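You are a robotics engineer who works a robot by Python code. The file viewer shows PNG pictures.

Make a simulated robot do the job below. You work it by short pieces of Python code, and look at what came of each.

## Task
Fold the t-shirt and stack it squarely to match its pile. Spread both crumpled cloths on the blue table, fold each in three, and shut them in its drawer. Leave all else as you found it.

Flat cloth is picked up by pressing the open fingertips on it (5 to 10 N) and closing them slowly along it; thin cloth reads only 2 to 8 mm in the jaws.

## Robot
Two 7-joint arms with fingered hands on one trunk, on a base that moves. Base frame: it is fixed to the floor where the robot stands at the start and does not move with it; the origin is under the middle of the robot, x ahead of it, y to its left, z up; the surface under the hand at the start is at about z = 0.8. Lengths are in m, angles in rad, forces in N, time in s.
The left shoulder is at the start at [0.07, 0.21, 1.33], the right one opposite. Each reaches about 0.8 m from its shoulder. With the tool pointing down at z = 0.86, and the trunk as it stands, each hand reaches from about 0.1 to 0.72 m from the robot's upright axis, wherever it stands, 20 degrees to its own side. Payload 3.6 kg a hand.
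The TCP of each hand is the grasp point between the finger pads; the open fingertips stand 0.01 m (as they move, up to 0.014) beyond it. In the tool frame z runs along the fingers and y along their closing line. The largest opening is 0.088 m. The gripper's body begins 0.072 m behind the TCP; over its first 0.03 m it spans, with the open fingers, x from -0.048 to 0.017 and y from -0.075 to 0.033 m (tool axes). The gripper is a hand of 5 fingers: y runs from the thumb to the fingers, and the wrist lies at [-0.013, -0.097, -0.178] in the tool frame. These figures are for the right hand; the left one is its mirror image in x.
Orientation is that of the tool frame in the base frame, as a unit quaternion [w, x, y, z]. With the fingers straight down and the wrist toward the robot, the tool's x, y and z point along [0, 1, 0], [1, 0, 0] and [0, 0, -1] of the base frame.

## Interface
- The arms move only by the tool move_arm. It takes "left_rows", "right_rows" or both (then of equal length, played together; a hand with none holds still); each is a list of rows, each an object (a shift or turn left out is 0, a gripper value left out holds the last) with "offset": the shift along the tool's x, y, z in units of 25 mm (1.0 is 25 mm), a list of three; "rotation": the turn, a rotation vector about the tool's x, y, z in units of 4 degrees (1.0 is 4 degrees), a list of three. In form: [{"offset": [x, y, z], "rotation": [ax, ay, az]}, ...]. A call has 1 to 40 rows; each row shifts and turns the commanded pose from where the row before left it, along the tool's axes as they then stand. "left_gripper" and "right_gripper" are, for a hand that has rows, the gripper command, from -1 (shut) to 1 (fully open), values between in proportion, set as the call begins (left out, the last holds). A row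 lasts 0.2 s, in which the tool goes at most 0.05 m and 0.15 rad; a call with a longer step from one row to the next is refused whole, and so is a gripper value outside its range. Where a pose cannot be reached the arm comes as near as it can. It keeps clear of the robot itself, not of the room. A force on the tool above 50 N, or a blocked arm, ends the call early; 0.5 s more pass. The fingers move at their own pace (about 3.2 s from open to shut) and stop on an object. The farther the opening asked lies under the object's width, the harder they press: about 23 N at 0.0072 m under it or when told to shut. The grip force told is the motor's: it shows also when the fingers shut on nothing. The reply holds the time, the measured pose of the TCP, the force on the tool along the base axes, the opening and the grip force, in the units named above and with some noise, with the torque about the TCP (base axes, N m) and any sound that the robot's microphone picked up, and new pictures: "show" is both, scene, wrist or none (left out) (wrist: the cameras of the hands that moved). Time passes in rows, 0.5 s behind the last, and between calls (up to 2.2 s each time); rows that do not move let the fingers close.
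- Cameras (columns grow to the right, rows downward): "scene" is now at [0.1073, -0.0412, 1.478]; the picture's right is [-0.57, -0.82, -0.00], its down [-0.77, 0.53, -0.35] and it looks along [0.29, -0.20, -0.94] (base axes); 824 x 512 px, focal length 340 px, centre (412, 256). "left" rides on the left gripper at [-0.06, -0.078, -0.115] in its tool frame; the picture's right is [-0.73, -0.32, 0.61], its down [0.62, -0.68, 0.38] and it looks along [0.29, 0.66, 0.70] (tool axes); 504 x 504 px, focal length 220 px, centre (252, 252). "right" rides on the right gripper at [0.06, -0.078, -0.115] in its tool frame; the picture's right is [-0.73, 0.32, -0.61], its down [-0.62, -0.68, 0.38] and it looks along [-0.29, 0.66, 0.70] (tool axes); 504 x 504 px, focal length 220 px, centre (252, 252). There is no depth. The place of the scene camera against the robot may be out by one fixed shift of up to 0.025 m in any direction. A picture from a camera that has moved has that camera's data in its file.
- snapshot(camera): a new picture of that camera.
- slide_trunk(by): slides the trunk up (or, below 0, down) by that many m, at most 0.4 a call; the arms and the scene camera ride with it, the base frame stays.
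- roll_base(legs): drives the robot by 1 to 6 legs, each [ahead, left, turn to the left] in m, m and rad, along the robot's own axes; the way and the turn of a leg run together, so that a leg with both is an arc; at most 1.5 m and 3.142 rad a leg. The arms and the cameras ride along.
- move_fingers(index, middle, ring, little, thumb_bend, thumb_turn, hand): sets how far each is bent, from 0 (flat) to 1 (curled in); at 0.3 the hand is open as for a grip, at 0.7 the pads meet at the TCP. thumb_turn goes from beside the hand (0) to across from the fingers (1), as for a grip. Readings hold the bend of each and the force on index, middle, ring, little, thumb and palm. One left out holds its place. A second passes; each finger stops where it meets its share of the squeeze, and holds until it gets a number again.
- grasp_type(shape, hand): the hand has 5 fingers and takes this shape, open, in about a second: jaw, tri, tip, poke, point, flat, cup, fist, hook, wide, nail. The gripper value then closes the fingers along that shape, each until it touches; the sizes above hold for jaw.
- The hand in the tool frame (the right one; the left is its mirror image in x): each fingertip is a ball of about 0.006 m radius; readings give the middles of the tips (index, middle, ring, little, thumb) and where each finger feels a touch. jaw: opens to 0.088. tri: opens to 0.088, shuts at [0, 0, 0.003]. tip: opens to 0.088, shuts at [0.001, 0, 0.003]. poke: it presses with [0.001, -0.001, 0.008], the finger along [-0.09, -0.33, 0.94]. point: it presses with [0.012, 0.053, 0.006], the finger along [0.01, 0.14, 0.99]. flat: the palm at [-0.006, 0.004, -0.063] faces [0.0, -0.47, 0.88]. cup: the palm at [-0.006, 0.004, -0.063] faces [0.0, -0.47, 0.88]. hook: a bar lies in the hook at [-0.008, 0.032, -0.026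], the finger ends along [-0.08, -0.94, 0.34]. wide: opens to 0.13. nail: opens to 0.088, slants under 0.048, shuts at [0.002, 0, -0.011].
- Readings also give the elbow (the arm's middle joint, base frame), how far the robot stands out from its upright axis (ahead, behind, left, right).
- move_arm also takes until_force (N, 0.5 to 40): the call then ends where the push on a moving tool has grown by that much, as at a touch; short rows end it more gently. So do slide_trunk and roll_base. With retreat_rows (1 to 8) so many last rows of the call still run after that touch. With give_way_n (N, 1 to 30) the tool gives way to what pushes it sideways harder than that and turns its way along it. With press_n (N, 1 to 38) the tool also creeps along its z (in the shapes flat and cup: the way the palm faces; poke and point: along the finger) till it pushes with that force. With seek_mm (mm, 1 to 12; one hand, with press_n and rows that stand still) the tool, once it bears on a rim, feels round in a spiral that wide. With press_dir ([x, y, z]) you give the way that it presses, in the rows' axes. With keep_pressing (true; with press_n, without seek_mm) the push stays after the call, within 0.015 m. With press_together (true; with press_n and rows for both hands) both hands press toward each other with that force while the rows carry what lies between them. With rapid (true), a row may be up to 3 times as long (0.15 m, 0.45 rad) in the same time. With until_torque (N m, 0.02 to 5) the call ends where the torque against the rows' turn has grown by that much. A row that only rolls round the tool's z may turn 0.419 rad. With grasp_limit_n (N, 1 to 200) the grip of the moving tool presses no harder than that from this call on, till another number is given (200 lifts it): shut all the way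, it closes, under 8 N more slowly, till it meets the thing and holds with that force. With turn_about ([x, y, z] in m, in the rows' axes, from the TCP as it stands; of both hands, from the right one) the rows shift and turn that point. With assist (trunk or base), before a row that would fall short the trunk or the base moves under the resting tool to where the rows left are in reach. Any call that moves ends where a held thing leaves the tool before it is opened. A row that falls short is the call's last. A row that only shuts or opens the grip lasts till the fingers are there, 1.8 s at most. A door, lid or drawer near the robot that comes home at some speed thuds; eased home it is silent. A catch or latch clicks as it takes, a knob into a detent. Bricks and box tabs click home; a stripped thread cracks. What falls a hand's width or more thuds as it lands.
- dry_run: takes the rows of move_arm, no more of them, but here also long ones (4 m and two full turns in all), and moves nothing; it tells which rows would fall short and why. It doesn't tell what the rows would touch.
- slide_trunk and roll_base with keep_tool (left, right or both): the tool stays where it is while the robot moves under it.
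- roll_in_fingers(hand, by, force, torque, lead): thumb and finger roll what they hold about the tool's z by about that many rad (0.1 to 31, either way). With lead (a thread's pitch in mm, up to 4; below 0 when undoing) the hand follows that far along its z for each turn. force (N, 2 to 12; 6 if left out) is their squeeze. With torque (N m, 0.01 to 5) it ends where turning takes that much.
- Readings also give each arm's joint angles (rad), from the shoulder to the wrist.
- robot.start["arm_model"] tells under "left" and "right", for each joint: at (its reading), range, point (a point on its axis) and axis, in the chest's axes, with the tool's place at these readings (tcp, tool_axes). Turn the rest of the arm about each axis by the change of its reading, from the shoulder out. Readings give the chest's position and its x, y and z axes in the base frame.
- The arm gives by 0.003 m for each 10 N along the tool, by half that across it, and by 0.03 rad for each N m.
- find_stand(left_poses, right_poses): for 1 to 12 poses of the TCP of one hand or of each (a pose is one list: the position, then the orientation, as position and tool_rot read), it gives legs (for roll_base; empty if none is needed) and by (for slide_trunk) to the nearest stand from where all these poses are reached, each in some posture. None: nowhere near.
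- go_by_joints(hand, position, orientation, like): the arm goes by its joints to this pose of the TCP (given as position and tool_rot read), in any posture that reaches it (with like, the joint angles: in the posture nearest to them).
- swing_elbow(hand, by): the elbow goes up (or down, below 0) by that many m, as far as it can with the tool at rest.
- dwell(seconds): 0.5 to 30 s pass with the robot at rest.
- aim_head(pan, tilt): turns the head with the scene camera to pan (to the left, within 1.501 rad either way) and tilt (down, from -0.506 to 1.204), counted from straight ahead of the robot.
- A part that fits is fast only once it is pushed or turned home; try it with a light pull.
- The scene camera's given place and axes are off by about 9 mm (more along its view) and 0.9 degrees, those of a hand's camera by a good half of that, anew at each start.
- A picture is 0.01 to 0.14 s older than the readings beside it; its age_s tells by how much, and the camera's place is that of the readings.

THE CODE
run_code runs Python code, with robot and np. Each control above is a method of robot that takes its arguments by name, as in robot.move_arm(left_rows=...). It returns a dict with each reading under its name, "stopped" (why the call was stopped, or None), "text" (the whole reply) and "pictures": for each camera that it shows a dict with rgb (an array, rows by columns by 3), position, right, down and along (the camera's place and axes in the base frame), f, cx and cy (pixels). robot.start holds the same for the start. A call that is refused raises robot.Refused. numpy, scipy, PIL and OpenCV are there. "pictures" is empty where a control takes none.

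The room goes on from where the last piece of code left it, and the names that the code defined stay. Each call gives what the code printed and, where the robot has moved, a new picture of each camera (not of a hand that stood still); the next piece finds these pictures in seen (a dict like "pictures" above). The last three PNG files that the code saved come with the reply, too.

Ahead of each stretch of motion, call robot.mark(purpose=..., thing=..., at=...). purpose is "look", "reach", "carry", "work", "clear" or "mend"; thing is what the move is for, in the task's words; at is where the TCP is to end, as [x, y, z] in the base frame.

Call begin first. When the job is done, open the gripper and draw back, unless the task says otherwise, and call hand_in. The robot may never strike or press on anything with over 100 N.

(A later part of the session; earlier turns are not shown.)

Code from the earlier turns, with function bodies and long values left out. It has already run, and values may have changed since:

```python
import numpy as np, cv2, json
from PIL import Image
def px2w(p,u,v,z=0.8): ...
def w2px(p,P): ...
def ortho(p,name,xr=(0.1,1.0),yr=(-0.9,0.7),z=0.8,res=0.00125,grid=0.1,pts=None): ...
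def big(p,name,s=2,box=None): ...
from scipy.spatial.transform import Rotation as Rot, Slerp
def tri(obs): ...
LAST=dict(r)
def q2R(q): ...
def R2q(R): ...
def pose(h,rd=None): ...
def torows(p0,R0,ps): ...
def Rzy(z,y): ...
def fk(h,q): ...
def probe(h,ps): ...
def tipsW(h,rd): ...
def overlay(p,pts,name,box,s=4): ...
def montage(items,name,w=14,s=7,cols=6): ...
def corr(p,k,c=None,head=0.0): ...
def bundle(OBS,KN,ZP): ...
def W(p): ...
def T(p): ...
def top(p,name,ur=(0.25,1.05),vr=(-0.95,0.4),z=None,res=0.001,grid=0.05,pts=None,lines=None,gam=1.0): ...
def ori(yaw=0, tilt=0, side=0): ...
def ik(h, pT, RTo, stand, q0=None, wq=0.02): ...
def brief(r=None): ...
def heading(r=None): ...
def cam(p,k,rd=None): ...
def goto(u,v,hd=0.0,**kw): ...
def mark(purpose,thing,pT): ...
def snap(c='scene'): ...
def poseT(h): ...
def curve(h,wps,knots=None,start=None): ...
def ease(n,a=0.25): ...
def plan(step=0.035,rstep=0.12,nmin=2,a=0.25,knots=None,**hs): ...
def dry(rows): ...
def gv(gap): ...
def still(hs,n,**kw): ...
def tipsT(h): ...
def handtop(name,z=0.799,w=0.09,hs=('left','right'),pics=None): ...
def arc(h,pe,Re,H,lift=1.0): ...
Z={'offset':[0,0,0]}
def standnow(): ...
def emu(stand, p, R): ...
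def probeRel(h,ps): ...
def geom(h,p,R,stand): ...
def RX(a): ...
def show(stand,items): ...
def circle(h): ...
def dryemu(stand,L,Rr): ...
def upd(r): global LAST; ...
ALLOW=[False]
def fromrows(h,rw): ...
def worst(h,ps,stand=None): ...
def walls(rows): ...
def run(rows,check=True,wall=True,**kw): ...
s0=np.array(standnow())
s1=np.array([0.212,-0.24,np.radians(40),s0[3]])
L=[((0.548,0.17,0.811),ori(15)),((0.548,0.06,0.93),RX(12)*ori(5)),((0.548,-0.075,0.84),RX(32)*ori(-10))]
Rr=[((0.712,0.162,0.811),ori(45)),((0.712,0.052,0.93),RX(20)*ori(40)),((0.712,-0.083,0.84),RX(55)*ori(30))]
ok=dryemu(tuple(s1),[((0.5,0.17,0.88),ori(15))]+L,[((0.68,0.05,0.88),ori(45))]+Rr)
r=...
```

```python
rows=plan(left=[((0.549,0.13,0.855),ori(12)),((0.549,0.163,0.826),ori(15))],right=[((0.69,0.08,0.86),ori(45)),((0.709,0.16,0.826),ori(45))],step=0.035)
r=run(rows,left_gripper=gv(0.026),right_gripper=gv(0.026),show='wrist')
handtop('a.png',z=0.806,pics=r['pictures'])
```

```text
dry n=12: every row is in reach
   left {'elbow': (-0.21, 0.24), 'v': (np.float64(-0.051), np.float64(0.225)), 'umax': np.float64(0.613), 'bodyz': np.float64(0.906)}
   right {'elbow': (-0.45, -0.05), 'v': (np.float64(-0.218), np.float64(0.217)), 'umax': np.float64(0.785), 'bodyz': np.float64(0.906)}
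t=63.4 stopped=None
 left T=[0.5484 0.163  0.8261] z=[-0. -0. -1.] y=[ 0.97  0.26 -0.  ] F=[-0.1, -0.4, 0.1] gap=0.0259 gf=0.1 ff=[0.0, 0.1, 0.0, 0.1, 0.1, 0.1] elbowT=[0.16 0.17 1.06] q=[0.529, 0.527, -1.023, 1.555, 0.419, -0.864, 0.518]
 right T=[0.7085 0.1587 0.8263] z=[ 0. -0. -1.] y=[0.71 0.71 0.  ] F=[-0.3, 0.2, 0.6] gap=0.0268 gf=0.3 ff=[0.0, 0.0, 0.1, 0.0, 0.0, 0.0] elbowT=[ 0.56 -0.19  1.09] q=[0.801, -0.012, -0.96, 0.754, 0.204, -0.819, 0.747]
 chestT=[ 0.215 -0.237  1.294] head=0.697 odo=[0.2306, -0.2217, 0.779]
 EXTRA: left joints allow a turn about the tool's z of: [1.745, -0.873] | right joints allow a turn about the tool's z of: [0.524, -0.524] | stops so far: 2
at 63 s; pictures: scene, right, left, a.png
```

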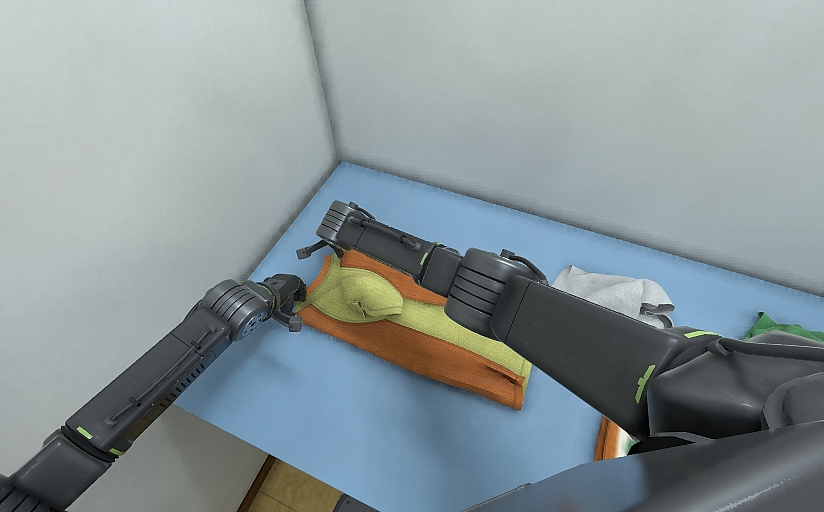

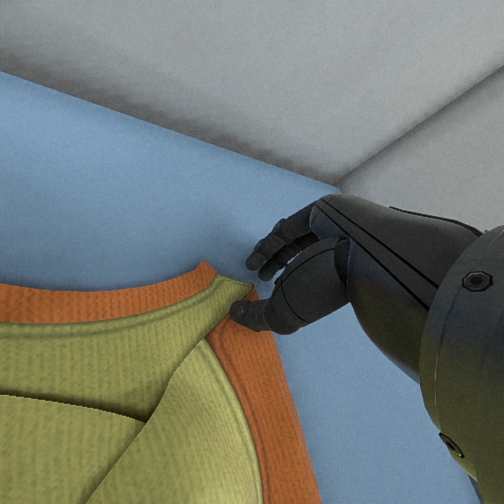

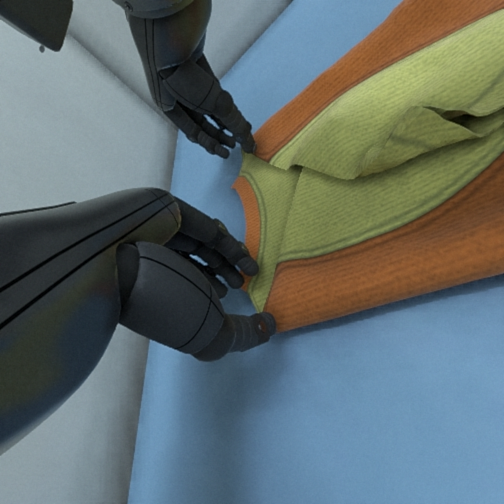

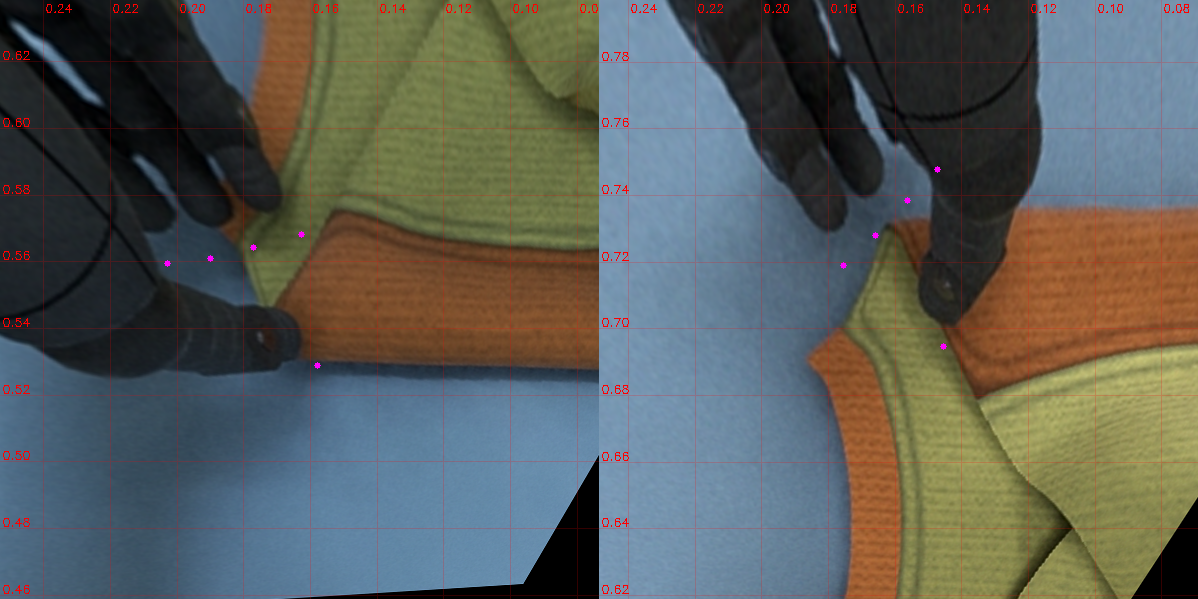

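```python
def pinch(tg,shift,N=6,n=5,show='wrist'):
    rows=plan(nmin=2,a=0,**{h:[(p,None)] for h,p in tg.items()})
    for k in rows: rows[k]+=[Z]*3
    run(rows,press_n=N)
    return run({h+'_rows':[{'offset':[0,shift[h]/n/0.025,0]}]*n+[Z]*2 for h in tg},check=False,press_n=N,show=show,**{h+'_gripper':-1 for h in tg})
r=pinch({'left':(0.551,0.162,0.813),'right':(0.708,0.153,0.813)},{'left':0.009,'right':-0.009})
handtop('a.png',z=0.806,pics=r['pictures'])
```

```text
dry n=5: every row is in reach
   left {'elbow': (-0.11, 0.23), 'v': (np.float64(0.059), np.float64(0.224)), 'umax': np.float64(0.614), 'bodyz': np.float64(0.893)}
   right {'elbow': (-0.19, -0.08), 'v': (np.float64(0.015), np.float64(0.212)), 'umax': np.float64(0.785), 'bodyz': np.float64(0.893)}
t=65.0 stopped=None
 left T=[0.5506 0.162  0.8126] z=[-0. -0. -1.] y=[ 0.97  0.26 -0.  ] F=[-1.5, 0.7, 8.9] gap=0.0241 gf=0.1 ff=[0.0, 0.0, 0.0, 0.1, 0.1, 0.1] elbowT=[0.17 0.16 1.06] q=[0.525, 0.499, -1.028, 1.494, 0.41, -0.827, 0.504]
 right T=[0.7077 0.1528 0.8122] z=[ 0. -0. -1.] y=[0.71 0.71 0.  ] F=[-0.8, 0.5, 4.5] gap=0.0274 gf=0.0 ff=[0.0, 0.0, 0.0, 0.1, 0.0, 0.0] elbowT=[ 0.56 -0.19  1.09] q=[0.792, -0.024, -0.96, 0.698, 0.197, -0.768, 0.745]
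 chestT=[ 0.213 -0.239  1.294] head=0.697 odo=[0.2306, -0.2217, 0.779]
 EXTRA: left joints allow a turn about the tool's z of: [1.745, -1.047] | right joints allow a turn about the tool's z of: [0.524, -0.524] | stops so far: 2
   left {'elbow': (-0.1, 0.23), 'v': (np.float64(0.06), np.float64(0.226)), 'umax': np.float64(0.622), 'bodyz': np.float64(0.893)}
   right {'elbow': (-0.2, -0.08), 'v': (np.float64(0.009), np.float64(0.208)), 'umax': np.float64(0.783), 'bodyz': np.float64(0.892)}
t=67.2 stopped=None
 left T=[0.56   0.1649 0.8124] z=[ 0. -0. -1.] y=[ 0.97  0.26 -0.  ] F=[-0.1, -0.1, 3.2] gap=0.0000 gf=23.3 ff=[0.0, 0.1, 0.0, 0.1, 0.0, 0.0] elbowT=[0.18 0.16 1.06] q=[0.543, 0.476, -1.028, 1.456, 0.421, -0.819, 0.49]
 right T=[0.7017 0.1464 0.8126] z=[ 0. -0. -1.] y=[0.71 0.71 0.  ] F=[-1.8, -0.1, 7.4] gap=0.0000 gf=23.1 ff=[0.0, 0.1, 0.1, 0.0, 0.1, 0.0] elbowT=[ 0.56 -0.2   1.08] q=[0.757, 0.01, -0.962, 0.794, 0.178, -0.813, 0.768]
 chestT=[ 0.214 -0.239  1.294] head=0.697 odo=[0.2306, -0.2217, 0.779]
 EXTRA: left joints allow a turn about the tool's z of: [1.571, -1.047] | right joints allow a turn about the tool's z of: [0.524, -0.524] | stops so far: 2
at 68 s; pictures: scene, right, left, a.png
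```

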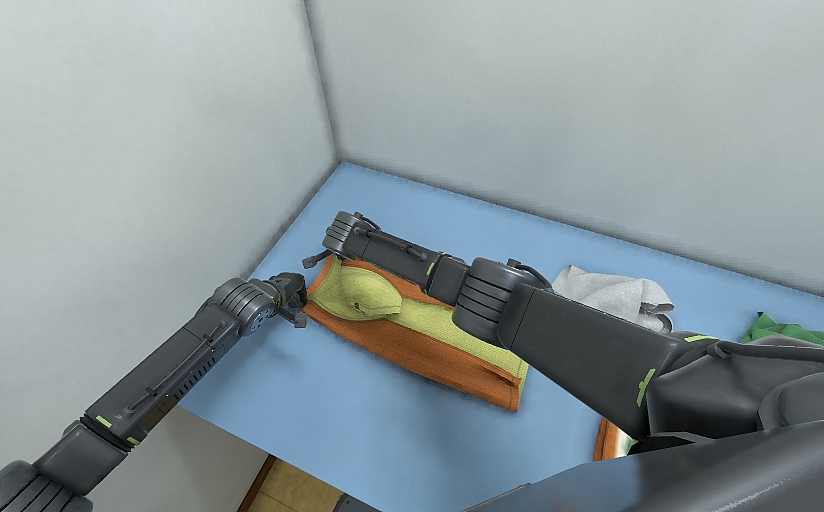

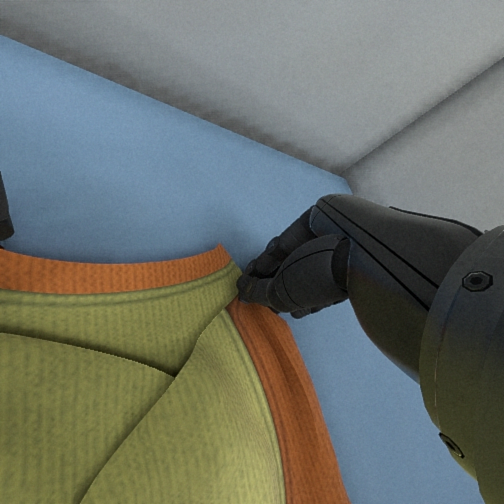

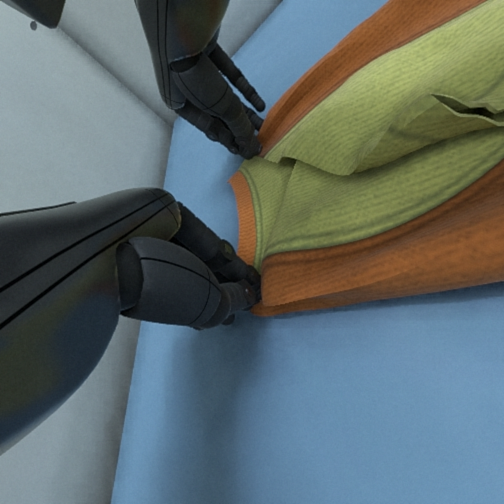

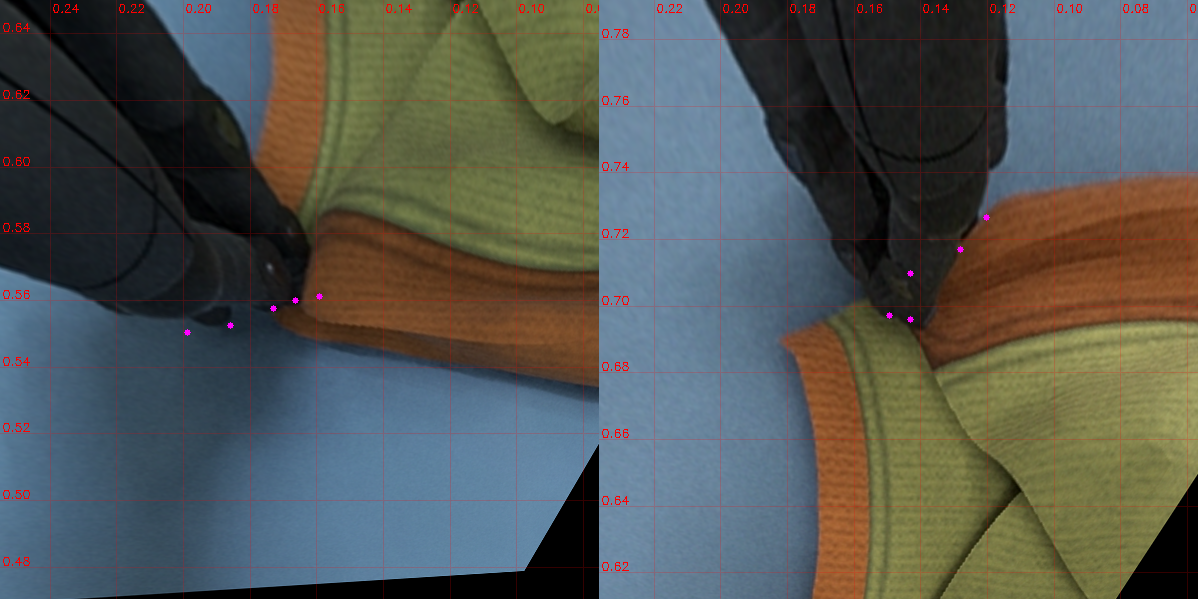

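```python
brief()
pl,Rl=poseT('left');pr,Rr=poseT('right')
SUM=-0.132;DB=0.21
dl=(SUM-2*pl[1])+DB;dr=(SUM-2*pr[1])+DB
print(dl,dr)
for al,ar,yl,yr in [(45,60,0,35),(40,60,-5,35),(35,55,-10,30),(30,50,-10,30)]:
    L=[(pl+[0,-0.04,0.06],RX(5)*ori(13)),(pl+[0,-0.115,0.125],RX(al*0.5)*ori(5)),(pl+[0,-0.19,0.085],RX(al*0.85)*ori(yl)),(pl+[0,dl,0.025],RX(al)*ori(yl))]
    R_=[(pr+[0,-0.03,0.05],RX(8)*ori(44)),(pr+[0,-0.095,0.113],RX(ar*0.5)*ori(40)),(pr+[0,-0.16,0.08],RX(ar*0.85)*ori(yr)),(pr+[0,dr,0.025],RX(ar)*ori(yr))]
    rows=plan(left=L,right=R_,step=0.025,rstep=0.1,knots=[0.2,0.5,0.75,1])
    print(al,ar,end=' ');ok=dry(rows);walls(rows)
    if ok: break
```

```text
t=67.2 stopped=None
 left T=[0.56   0.1649 0.8124] z=[ 0. -0. -1.] y=[ 0.97  0.26 -0.  ] F=[-0.1, -0.1, 3.2] gap=0.0000 gf=23.3 ff=[0.0, 0.1, 0.0, 0.1, 0.0, 0.0] elbowT=[0.18 0.16 1.06] q=[0.543, 0.476, -1.028, 1.456, 0.421, -0.819, 0.49]
 right T=[0.7017 0.1464 0.8126] z=[ 0. -0. -1.] y=[0.71 0.71 0.  ] F=[-1.8, -0.1, 7.4] gap=0.0000 gf=23.1 ff=[0.0, 0.1, 0.1, 0.0, 0.1, 0.0] elbowT=[ 0.56 -0.2   1.08] q=[0.757, 0.01, -0.962, 0.794, 0.178, -0.813, 0.768]
 chestT=[ 0.214 -0.239  1.294] head=0.697 odo=[0.2306, -0.2217, 0.779]
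 EXTRA: left joints allow a turn about the tool's z of: [1.571, -1.047] | right joints allow a turn about the tool's z of: [0.524, -0.524] | stops so far: 2
-0.251738933818462 -0.21479941499472302
45 60 dry n=20: every row is in reach
   left {'elbow': (-0.29, 0.23), 'v': (np.float64(-0.264), np.float64(0.224)), 'umax': np.float64(0.623), 'bodyz': np.float64(0.851)}
   right {'elbow': (-0.47, -0.05), 'v': (np.float64(-0.316), np.float64(0.201)), 'umax': np.float64(0.778), 'bodyz': np.float64(0.809)}
at 68 s; pictures: scene
```

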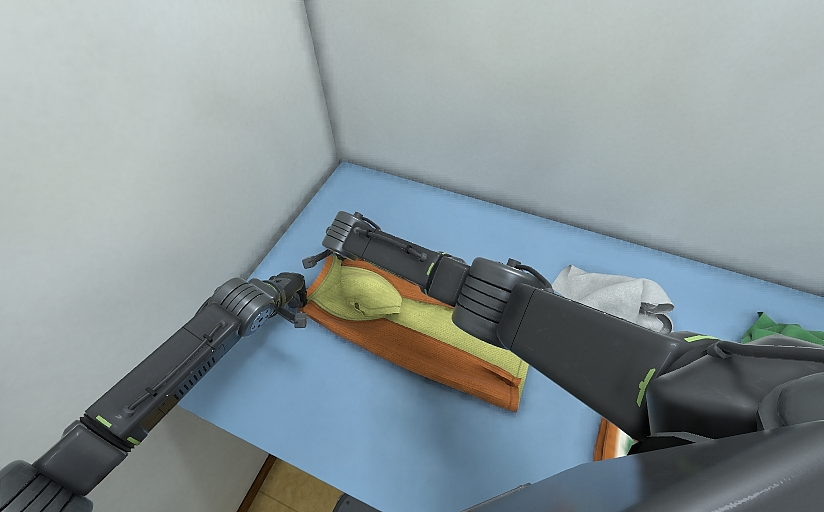

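```python
mark('work','t-shirt cross fold',[0.56,-0.297,0.837])
L=[(pl+[0,-0.035,0.06],RX(6)*ori(13)),(pl+[0,-0.115,0.13],RX(24)*ori(5))]
R_=[(pr+[0,-0.025,0.05],RX(8)*ori(42)),(pr+[0,-0.095,0.116],RX(26)*ori(33))]
rows=plan(left=L,right=R_,step=0.025,rstep=0.1,knots=[0.4,1])
r=run(rows,show='both')
A=r['pictures']
s=standnow()
r=goto(s[0]-0.001,s[1]-DB,s[2]);brief()
top(cam(r['pictures']['scene'],'S'),'a.png',ur=(0.35,0.95),vr=(-0.6,0.25),z=0.805,res=0.0008)
Image.fromarray(np.hstack([A['left']['rgb'],A['right']['rgb']])).save('b.png')
```

```text
dry n=10: every row is in reach
   left {'elbow': (-0.26, 0.23), 'v': (np.float64(-0.083), np.float64(0.224)), 'umax': np.float64(0.623), 'bodyz': np.float64(0.899)}
   right {'elbow': (-0.38, -0.05), 'v': (np.float64(-0.144), np.float64(0.201)), 'umax': np.float64(0.778), 'bodyz': np.float64(0.897)}
t=71.2 stopped=None
 left T=[0.5601 0.0496 0.9398] z=[ 0.    0.41 -0.91] y=[1.   0.08 0.04] F=[-0.4, 1.8, -1.5] gap=0.0000 gf=2.9 ff=[0.0, 0.0, 0.1, 0.0, 0.0, 0.1] elbowT=[0.29 0.2  1.19] q=[1.236, 0.349, -1.881, 1.967, 0.298, -1.408, 1.148]
 right T=[0.7016 0.051  0.9253] z=[-0.01  0.44 -0.9 ] y=[0.84 0.49 0.23] F=[0.0, 0.0, 0.4] gap=0.0000 gf=22.8 ff=[0.0, 0.0, 0.0, 0.0, 0.0, 0.0] elbowT=[ 0.57 -0.37  1.04] q=[0.36, 0.466, -0.719, 1.768, 0.042, -0.908, 1.147]
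 chestT=[ 0.215 -0.239  1.295] head=0.697 odo=[0.2306, -0.2217, 0.779]
 EXTRA: left joints allow a turn about the tool's z of: [2.793, 0.0] | right joints allow a turn about the tool's z of: [0.698, -0.873] | stops so far: 2
t=73.7 stopped=None
 left T=[ 0.5636 -0.16    0.9395] z=[ 0.    0.41 -0.91] y=[1.   0.08 0.04] F=[-0.7, 0.5, -0.9] gap=0.0000 gf=3.0 ff=[0.1, 0.0, 0.1, 0.0, 0.1, 0.0] elbowT=[ 0.3  -0.01  1.19] q=[1.234, 0.351, -1.883, 1.969, 0.297, -1.41, 1.148]
 right T=[ 0.706  -0.158   0.9253] z=[-0.01  0.44 -0.9 ] y=[0.84 0.49 0.24] F=[0.0, 0.6, 0.6] gap=0.0000 gf=22.8 ff=[0.0, 0.1, 0.1, 0.0, 0.0, 0.0] elbowT=[ 0.57 -0.58  1.04] q=[0.36, 0.464, -0.719, 1.766, 0.042, -0.908, 1.147]
 chestT=[ 0.22  -0.448  1.295] head=0.697 odo=[0.255, -0.4307, 0.778]
 EXTRA: stops so far: 2
at 74 s; pictures: scene, right, left, a.png, b.png
```

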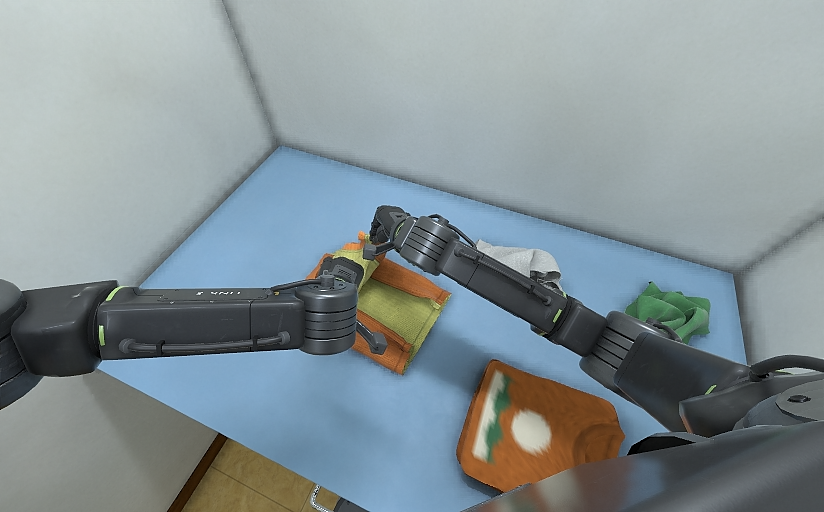

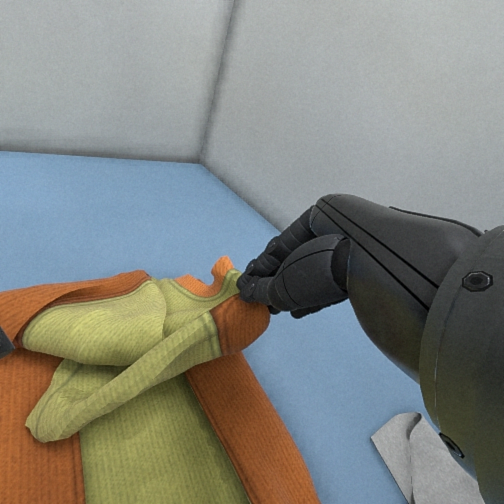

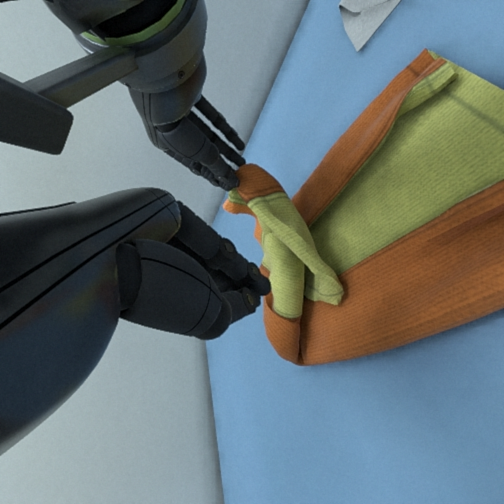

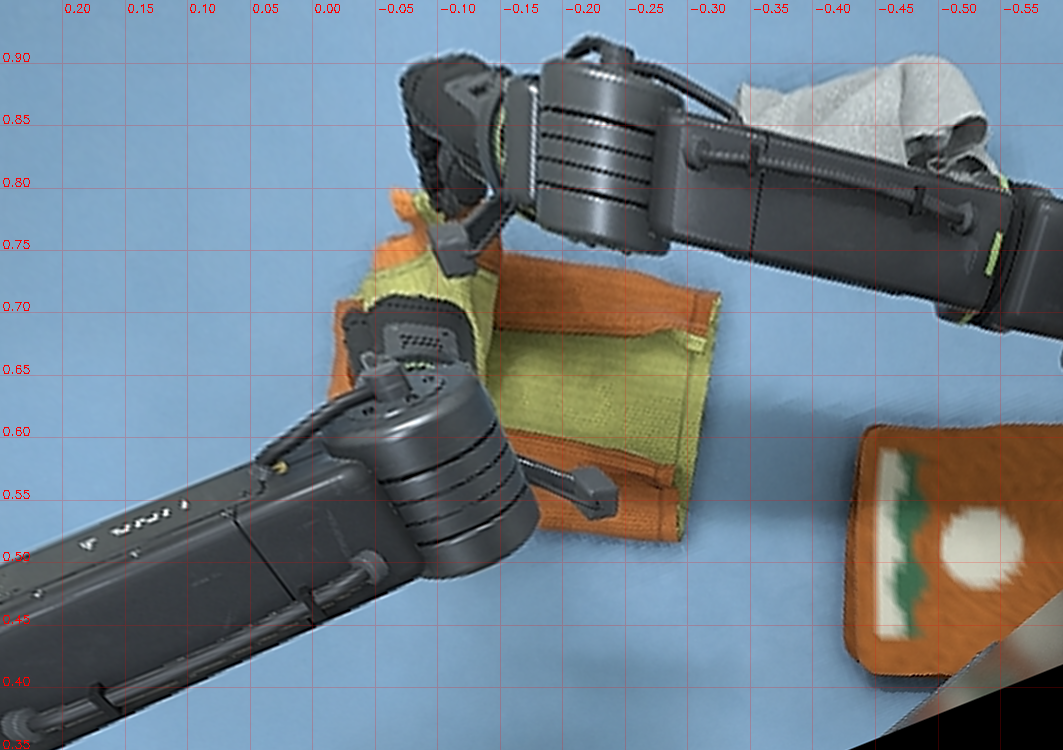

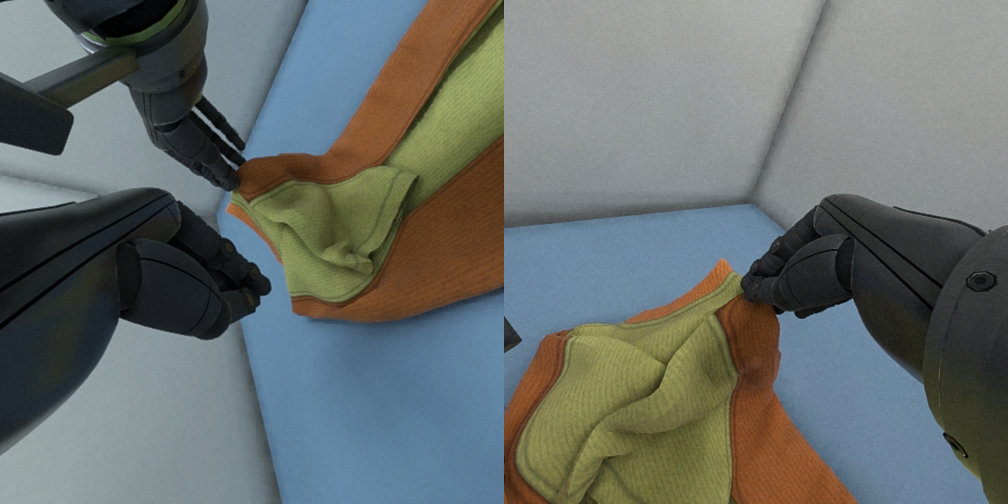

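```python
print(LAST['left_fingertips'],LAST['left_bend']);print(LAST['right_fingertips'],LAST['right_bend'])
B=dict(seen);Brd=dict(LAST)
big(B['right'],'a.png',3.2,(0,220,330,500))
big(B['left'],'b.png',3.2,(180,120,420,400))
big(B['scene'],'c.png',5,(280,190,480,390))
```

```text
[[-0.0075, 0.0011, 0.0031], [0.0095, 0.0025, 0.0026], [0.0229, 0.0022, 0.0003], [0.0359, 0.0044, -0.0101], [0.0025, -0.0018, -0.0006]] [0.7, 0.71, 0.71, 0.71, 0.74, 1.0]
[[0.0054, -0.0011, 0.0018], [-0.01, 0.0042, 0.0048], [-0.0237, -0.002, 0.0], [-0.036, -0.0008, -0.0102], [-0.0016, -0.0041, 0.0025]] [0.71, 0.69, 0.72, 0.72, 0.7, 1.0]
at 74 s; pictures: a.png, b.png, c.png
```

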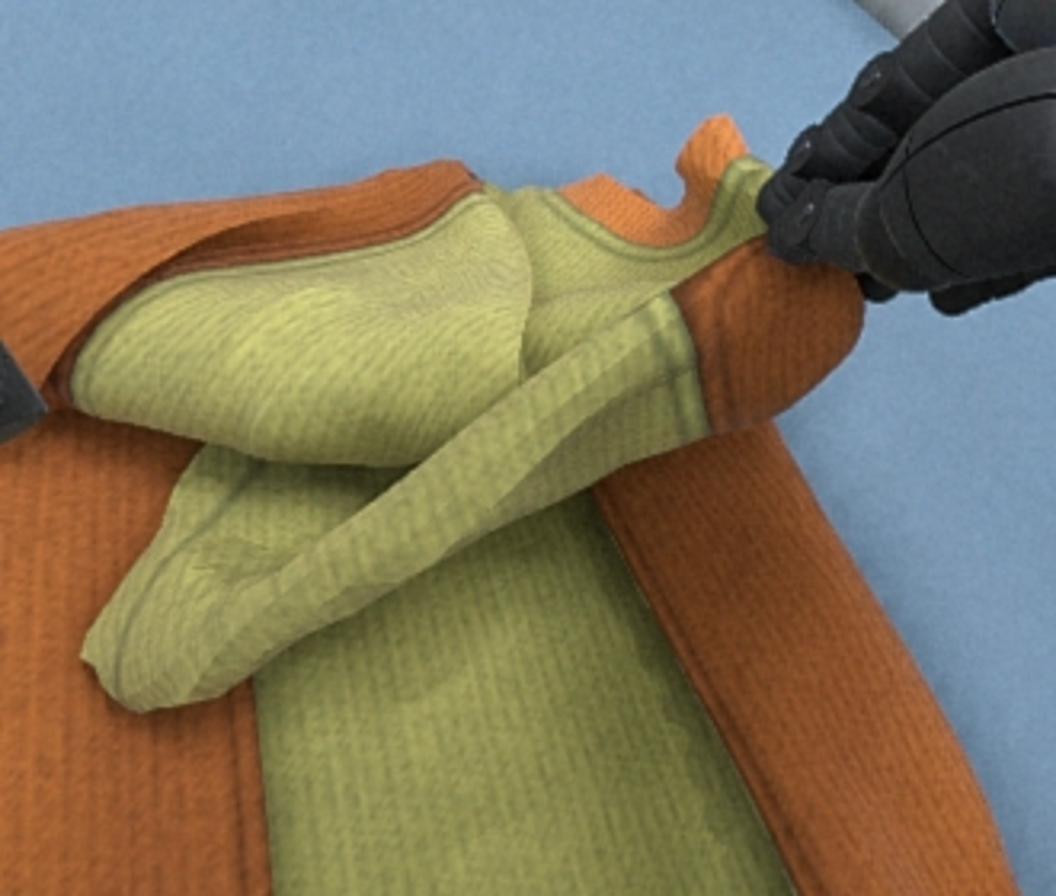

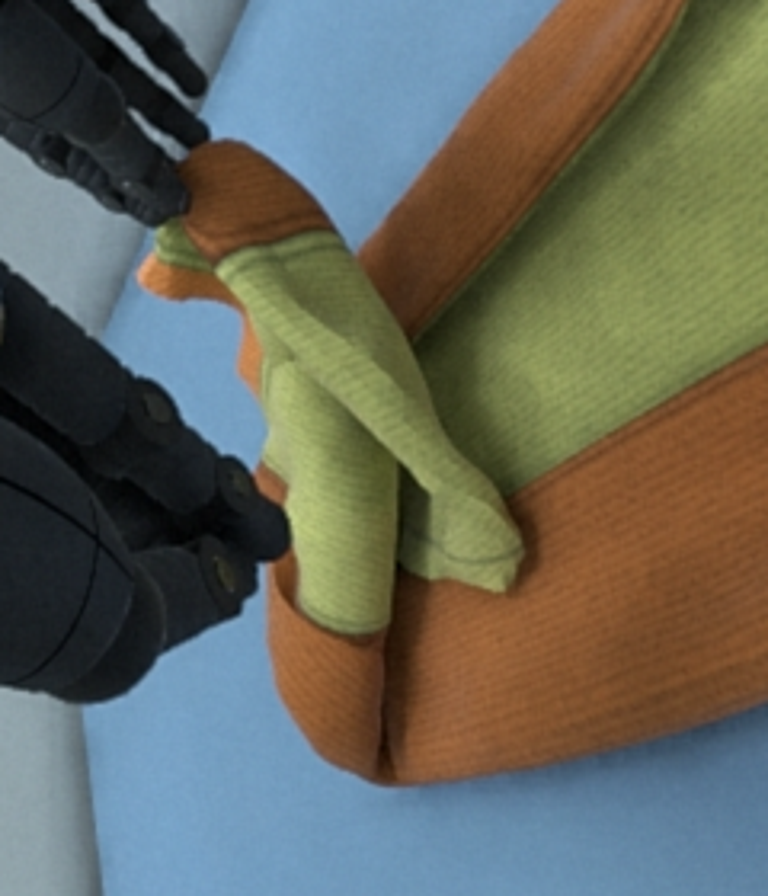

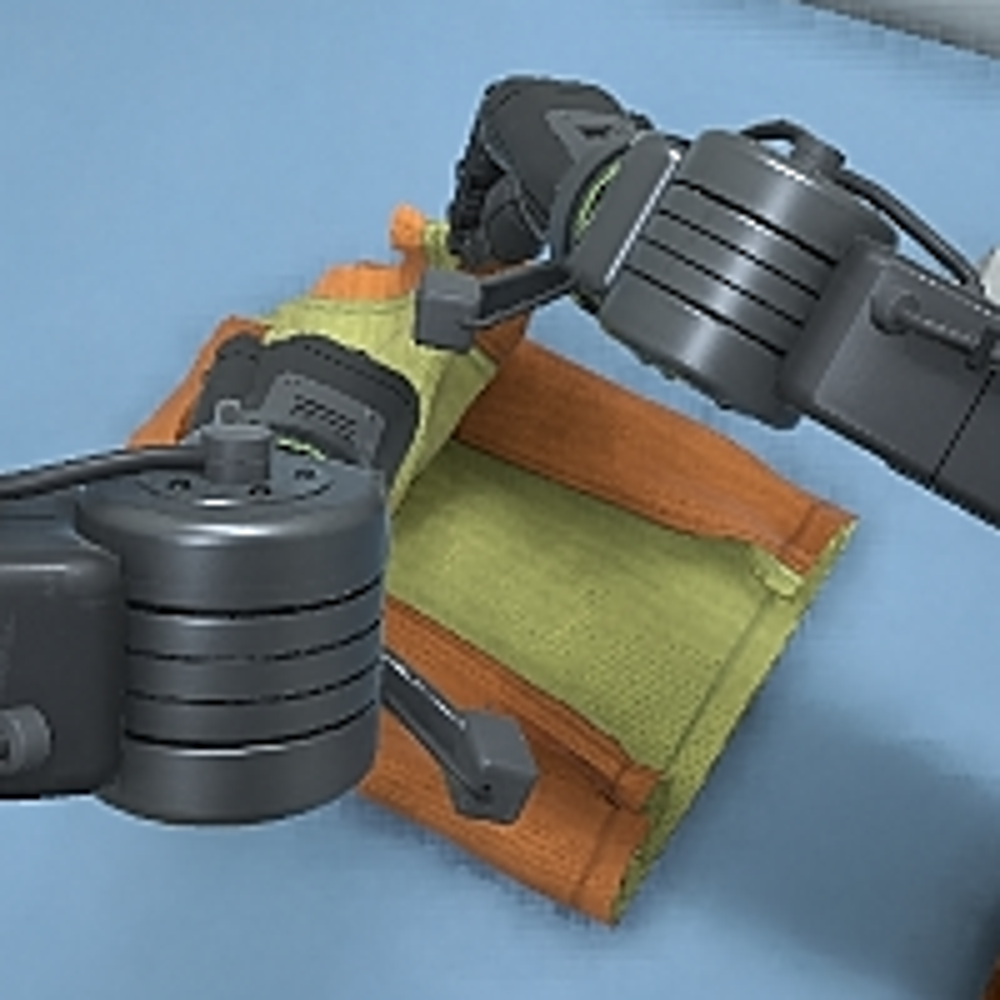

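```python
cs,cl,cr=cam(B['scene'],'S'),cam(B['left'],'L'),cam(B['right'],'R')
def triT(*obs):
    X,e=tri(obs);return T(X).round(3),[list(map(float,x)) for x in e]
Rp=lambda x,y:(cr,x/3.2,220+y/3.2);Lp=lambda x,y:(cl,180+x/3.2,120+y/3.2);Sp=lambda x,y:(cs,280+x/5,190+y/5)
print('near shoulder corner',triT(Rp(450,162),Sp(235,317)))
print('near seam end',triT(Rp(482,192),Lp(262,468),Sp(268,325)))
print('near collar tip',triT(Rp(602,176),Sp(330,268),Lp(240,365)))
print('far collar tip',triT(Rp(718,116),Sp(403,208),Lp(140,275)))
print('far seam end',triT(Rp(670,292),Lp(217,265)))
print('far sleeve tip',triT(Rp(83,657),Lp(505,590)))
print('near sleeve seam low',triT(Rp(72,385),Lp(340,635)))
for n,o in [('near fold corner',Lp(385,782)),('near edge',Lp(760,710)),('hem near',Sp(618,925)),('hem far',Sp(858,518))]: print(n,T(px2w(*o,0.803)).round(3))
a=top(cl,None,ur=(0.45,0.8),vr=(-0.36,0.08),z=0.805,res=0.0007);b=top(cr,None,ur=(0.45,0.8),vr=(-0.36,0.08),z=0.805,res=0.0007)
Image.fromarray(np.hstack([a,b])).save('a.png')
```

```text
near shoulder corner (array([ 0.692, -0.039,  0.834]), [[1.2, -1.5], [0.0, 0.9]])
near seam end (array([ 0.697, -0.049,  0.826]), [[-0.8, -1.7], [0.6, -2.7], [-1.0, 0.9]])
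near collar tip (array([ 0.729, -0.072,  0.842]), [[0.9, -1.2], [1.5, 0.4], [-0.4, 2.3]])
far collar tip (array([ 0.724, -0.116,  0.91 ]), [[1.1, -0.4], [-0.6, 0.4], [0.3, -0.5]])
far seam end (array([ 0.682, -0.153,  0.906]), [[-0.3, -0.2], [0.1, -0.3]])
far sleeve tip (array([ 0.582, -0.123,  0.813]), [[-0.7, -0.3], [0.3, -0.4]])
near sleeve seam low (array([ 0.592, -0.079,  0.845]), [[-3.2, -1.9], [1.3, -1.7]])
near fold corner [ 0.556 -0.023  0.803]
near edge [ 0.525 -0.163  0.803]
hem near [ 0.518 -0.296  0.803]
hem far [ 0.717 -0.326  0.803]
at 74 s; pictures: a.png
```

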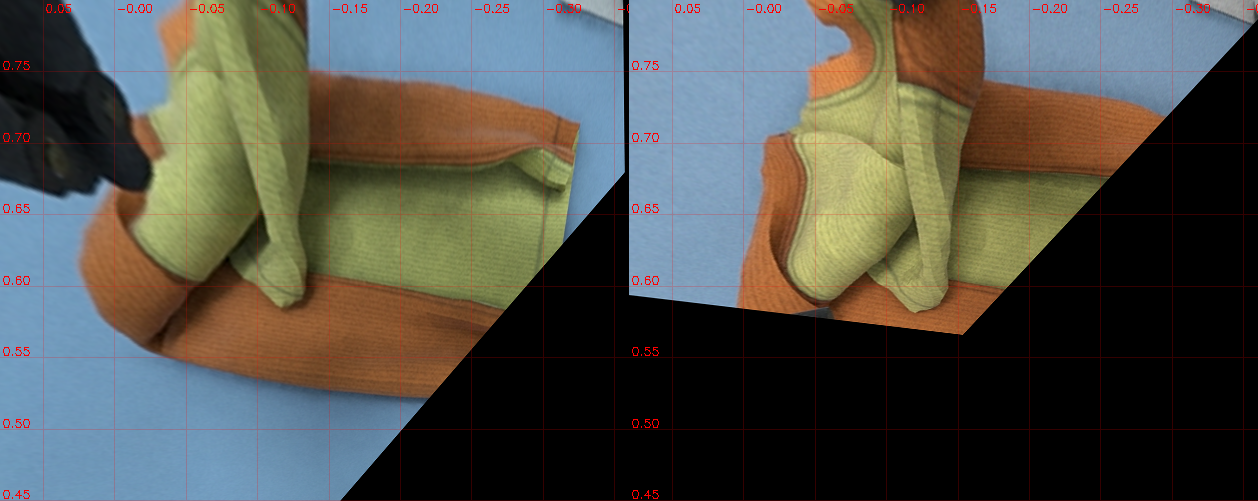

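```python
mark('mend','t-shirt near shoulder',[0.682,-0.036,0.825])
s1=(0.23,-0.325,np.radians(20),standnow()[3])
for h in ('left','right'): print(geom(h,*poseT(h),s1))
print(geom('left',(0.682,-0.036,0.825),ori(-65),s1))
r=goto(*s1[:3],keep_tool='both');brief()
rows=plan(left=[((0.59,-0.05,0.935),ori(-30)),((0.665,-0.01,0.885),ori(-65))],step=0.035,rstep=0.13)
r=run(rows,left_gripper=gv(0.045),grasp_limit_n=10,show='both')
```

```text
(np.float64(0.3334334136171805), 2, (-0.4, 0.06))
(np.float64(0.41165048600649895), 33, (-0.58, -0.2))
(np.float64(0.5442586017147837), 43, (-0.14, 0.1))
t=78.3 stopped=None
 left T=[ 0.5628 -0.1596  0.9401] z=[ 0.01  0.41 -0.91] y=[1.   0.07 0.04] F=[-0.4, 0.8, -2.2] gap=0.0000 gf=2.7 ff=[0.1, 0.0, 0.0, 0.1, 0.1, 0.0] elbowT=[ 0.52 -0.06  1.34] q=[1.78, -0.161, -2.482, 2.161, 0.771, -1.421, 2.211]
 right T=[ 0.7051 -0.1576  0.9254] z=[-0.01  0.45 -0.9 ] y=[0.84 0.49 0.24] F=[0.3, 0.5, 0.8] gap=0.0000 gf=23.4 ff=[0.0, 0.0, 0.0, 0.0, 0.0, 0.0] elbowT=[ 0.53 -0.57  1.04] q=[0.401, 0.475, -0.892, 1.829, 0.213, -0.808, 0.965]
 chestT=[ 0.23  -0.324  1.297] head=0.349 odo=[0.2496, -0.3051, 0.434]
 EXTRA: stops so far: 2
dry n=14: left hand would fall short: row 10 (row 10: joint 3 at its end (1 is at the shoulder); short by 0.016 m and 0.105 rad; another posture of the arm reaches the last pose; with assist the robot looks for a place from which the rows are in reach)
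Traceback (most recent call last):
  File "code36", line 8, in <module>
    r=run(rows,left_gripper=gv(0.045),grasp_limit_n=10,show='both')
  File "code29", line 25, in run
    if check and not dry(rows): raise RuntimeError('not in reach')
                                ^^^^^^^^^^^^^^^^^^^^^^^^^^^^^^^^^^
RuntimeError: not in reach
at 79 s; pictures: scene
```

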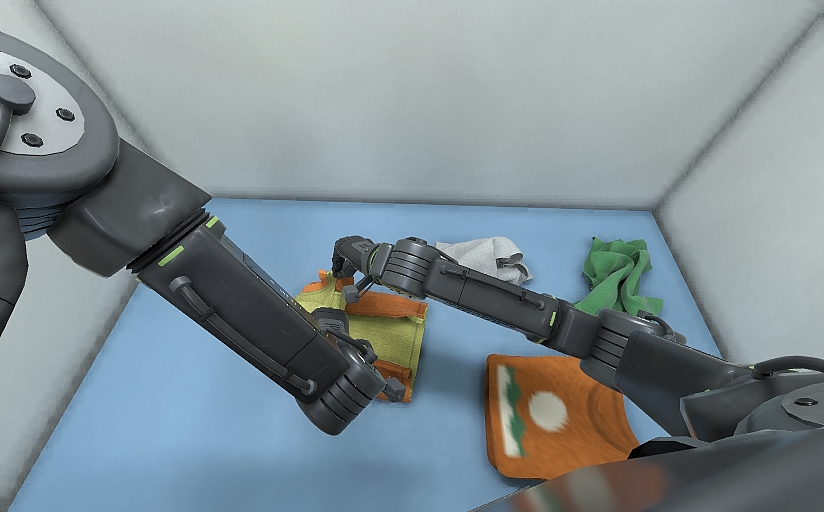

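```python
def fkT(h,q,stand=None):
    s=stand or standnow();Rb=Rot.from_euler('z',s[2]);o=np.array([s[0],s[1],s[3]])
    p,R,pts=fk(h,q);return Rb.apply(p)+o,Rb*R,Rb.apply(pts)+o
def jpath(h,q1,n=9):
    q0=np.array(LAST[h+'_joint angles'])
    for a in np.linspace(0,1,n):
        p,R,pts=fkT(h,q0+(np.array(q1)-q0)*a);print('%.2f'%a,p.round(3),'z',R.apply([0,0,1]).round(2),'y',R.apply([0,1,0]).round(2),'elb',pts[3].round(2),'wr',pts[5].round(2))
tp,tR=(0.665,-0.005,0.89),ori(-62)
q1=ik('left',tp,tR,standnow(),q0=[0.6,0.5,-1.0,1.3,0.3,-0.9,1.0]);print(q1)
jpath('left',q1[0])
for wp in [[((0.56,-0.02,0.94),ori(0)),(tp,tR)],[((0.6,0.0,0.92),ori(-10)),(tp,ori(-45))]]:
    dry(plan(left=wp,step=0.035,rstep=0.13))
```

```text
(array([ 0.63,  0.55, -0.73,  1.34,  1.35, -1.22, -1.08]), 0.0, 0.0, array([0.34, 0.1 , 1.09]))
0.00 [ 0.562 -0.158  0.941] z [ 0.01  0.41 -0.91] y [1.   0.07 0.04] elb [ 0.53 -0.06  1.34] wr [ 0.46 -0.23  1.1 ]
0.12 [ 0.559 -0.215  0.936] z [-0.12  0.39 -0.91] y [ 0.98 -0.07 -0.16] elb [ 0.52 -0.04  1.3 ] wr [ 0.49 -0.27  1.12]
0.25 [ 0.567 -0.254  0.944] z [-0.21  0.35 -0.91] y [ 0.92 -0.24 -0.31] elb [ 0.52 -0.02  1.26] wr [ 0.52 -0.28  1.14]
0.38 [ 0.587 -0.27   0.956] z [-0.27  0.31 -0.91] y [ 0.83 -0.41 -0.38] elb [0.5  0.01 1.22] wr [ 0.56 -0.27  1.16]
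0.50 [ 0.615 -0.26   0.964] z [-0.3   0.24 -0.92] y [ 0.72 -0.58 -0.38] elb [0.48 0.03 1.19] wr [ 0.61 -0.24  1.17]
0.62 [ 0.645 -0.226  0.962] z [-0.28  0.16 -0.95] y [ 0.63 -0.71 -0.31] elb [0.45 0.05 1.15] wr [ 0.64 -0.18  1.16]
0.75 [ 0.668 -0.169  0.948] z [-0.23  0.08 -0.97] y [ 0.56 -0.8  -0.2 ] elb [0.42 0.06 1.13] wr [ 0.66 -0.1   1.14]
0.88 [ 0.677 -0.094  0.922] z [-0.13  0.02 -0.99] y [ 0.51 -0.85 -0.08] elb [0.38 0.08 1.1 ] wr [ 0.66 -0.01  1.11]
1.00 [ 0.668 -0.006  0.892] z [ 0.   -0.01 -1.  ] y [ 0.47 -0.88  0.01] elb [0.34 0.1  1.09] wr [0.63 0.09 1.07]
dry n=18: left hand would fall short: row 13 (row 13: joint 3 at its end (1 is at the shoulder); short by 0.011 m and 0.087 rad; another posture of the arm reaches the last pose; with assist the robot looks for a place from which the rows are in reach)
dry n=16: left hand would fall short: row 13 (row 13: joint 3 at its end (1 is at the shoulder); short by 0.007 m and 0.052 rad; another posture of the arm reaches the last pose; with assist the robot looks for a place from which the rows are in reach)
at 80 s; pictures: scene
```

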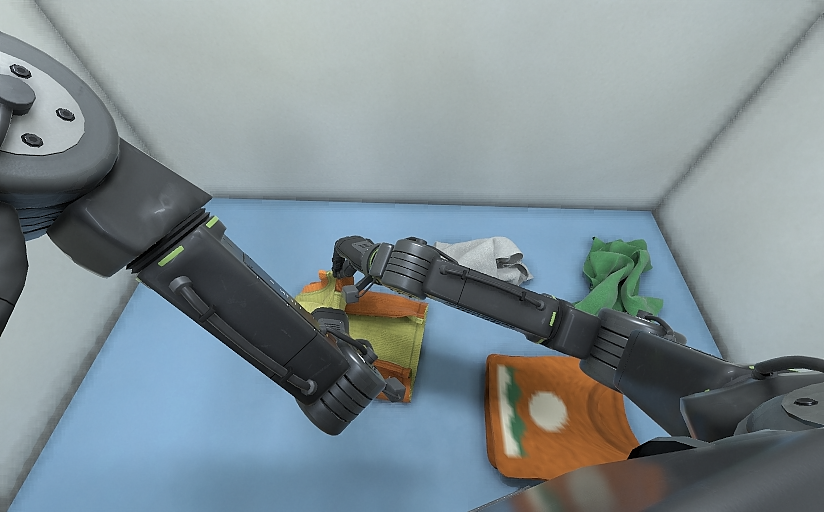

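```python
rows=plan(left=[((0.6,0.0,0.915),ori(-10))],step=0.035,rstep=0.13)
r=run(rows,left_gripper=gv(0.045),grasp_limit_n=10)
r=upd(robot.swing_elbow(hand='left',by=-0.2));brief()
rows=plan(left=[((0.672,-0.02,0.875),ori(-62))],step=0.035,rstep=0.13)
r=run(rows,show='wrist')
```

```text
dry n=6: every row is in reach
   left {'elbow': (-0.4, 0.19), 'v': (np.float64(-0.273), np.float64(0.09)), 'umax': np.float64(0.667), 'bodyz': np.float64(0.994)}
t=82.1 stopped=None
 left T=[0.5995 0.0012 0.9152] z=[ 0. -0. -1.] y=[ 0.98 -0.17  0.  ] F=[-0.7, -0.3, -0.4] gap=0.0443 gf=0.0 ff=[0.1, 0.0, 0.0, 0.0, 0.1, 0.0] elbowT=[0.37 0.17 1.31] q=[1.735, 0.787, -2.534, 2.0, 0.204, -0.497, 1.656]
 right T=[ 0.705  -0.1567  0.9257] z=[-0.01  0.44 -0.9 ] y=[0.84 0.49 0.24] F=[0.1, 0.2, 0.8] gap=0.0000 gf=22.9 ff=[0.1, 0.1, 0.0, 0.0, 0.0, 0.1] elbowT=[ 0.53 -0.57  1.04] q=[0.403, 0.476, -0.892, 1.831, 0.215, -0.81, 0.965]
 chestT=[ 0.23  -0.322  1.297] head=0.349 odo=[0.2496, -0.3051, 0.434]
 EXTRA: left joints allow a turn about the tool's z of: [0.349, -2.094] | stops so far: 2
t=84.4 stopped=None
 left T=[5.993e-01 6.000e-04 9.141e-01] z=[-0. -0. -1.] y=[ 0.98 -0.17  0.  ] F=[-1.0, 0.0, -0.6] gap=0.0443 gf=0.0 ff=[0.1, 0.0, 0.0, 0.1, 0.1, 0.1] elbowT=[0.24 0.15 1.12] q=[0.401, 0.901, -0.833, 1.995, 0.656, -0.948, 0.387]
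 right T=[ 0.7049 -0.1567  0.9255] z=[-0.01  0.44 -0.9 ] y=[0.84 0.49 0.24] F=[0.3, 0.7, 0.5] gap=0.0000 gf=22.7 ff=[0.0, 0.1, 0.0, 0.0, 0.0, 0.0] elbowT=[ 0.53 -0.57  1.04] q=[0.401, 0.475, -0.892, 1.826, 0.215, -0.806, 0.965]
 chestT=[ 0.229 -0.322  1.298] head=0.349 odo=[0.2496, -0.3051, 0.434]
 EXTRA: stops so far: 2
dry n=9: every row is in reach
   left {'elbow': (-0.25, 0.19), 'v': (np.float64(-0.082), np.float64(0.132)), 'umax': np.float64(0.743), 'bodyz': np.float64(0.955)}
t=86.8 stopped=None
 left T=[ 0.6722 -0.0195  0.8756] z=[-0.  0. -1.] y=[ 0.47 -0.88 -0.  ] F=[-0.8, -0.2, -0.5] gap=0.0443 gf=0.0 ff=[0.0, 0.0, 0.0, 0.1, 0.0, 0.1] elbowT=[0.35 0.11 1.12] q=[0.761, 0.6, -1.019, 1.302, 1.504, -1.044, -1.063]
 right T=[ 0.7049 -0.1568  0.9256] z=[-0.01  0.44 -0.9 ] y=[0.84 0.49 0.24] F=[0.1, 0.6, 0.5] gap=0.0000 gf=23.0 ff=[0.0, 0.1, 0.1, 0.0, 0.0, 0.0] elbowT=[ 0.53 -0.57  1.04] q=[0.401, 0.476, -0.892, 1.829, 0.213, -0.808, 0.965]
 chestT=[ 0.23  -0.322  1.298] head=0.349 odo=[0.2496, -0.3051, 0.434]
 EXTRA: left joints allow a turn about the tool's z of: [0.873, -1.745] | stops so far: 2
at 87 s; pictures: scene, left
```

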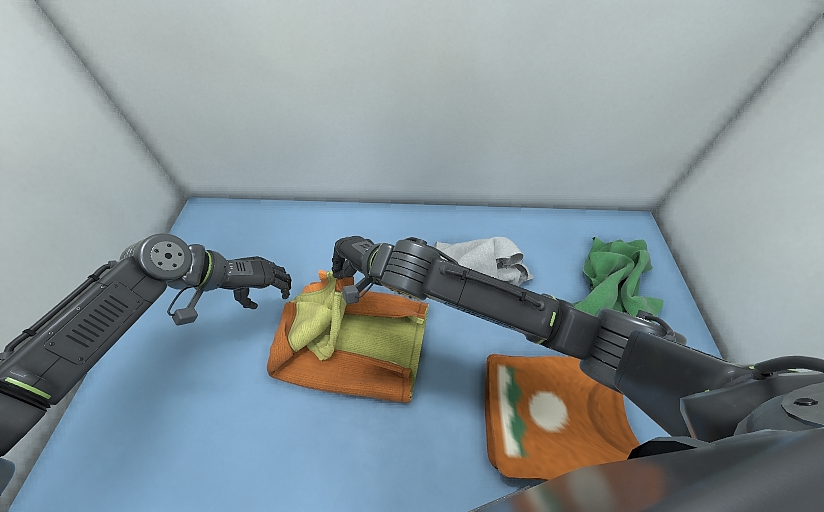

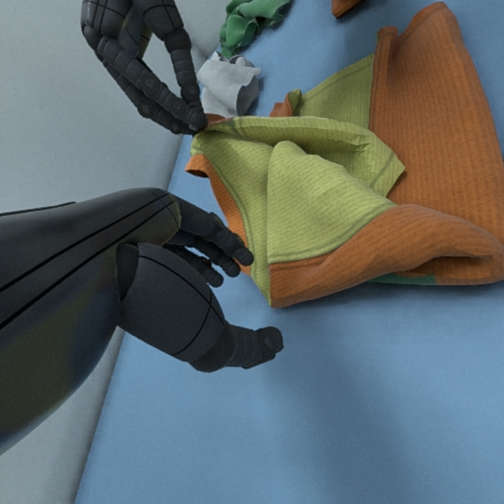

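```python
cs,cl,cr=snap('scene'),snap('left'),snap('right')
big(cl,'a.png',3.5,(200,180,504,340))
big(cs,'b.png',6,(255,255,375,385))
big(cr,'c.png',3.2,(0,220,330,500))
```

```text
at 87 s; pictures: a.png, b.png, c.png
```

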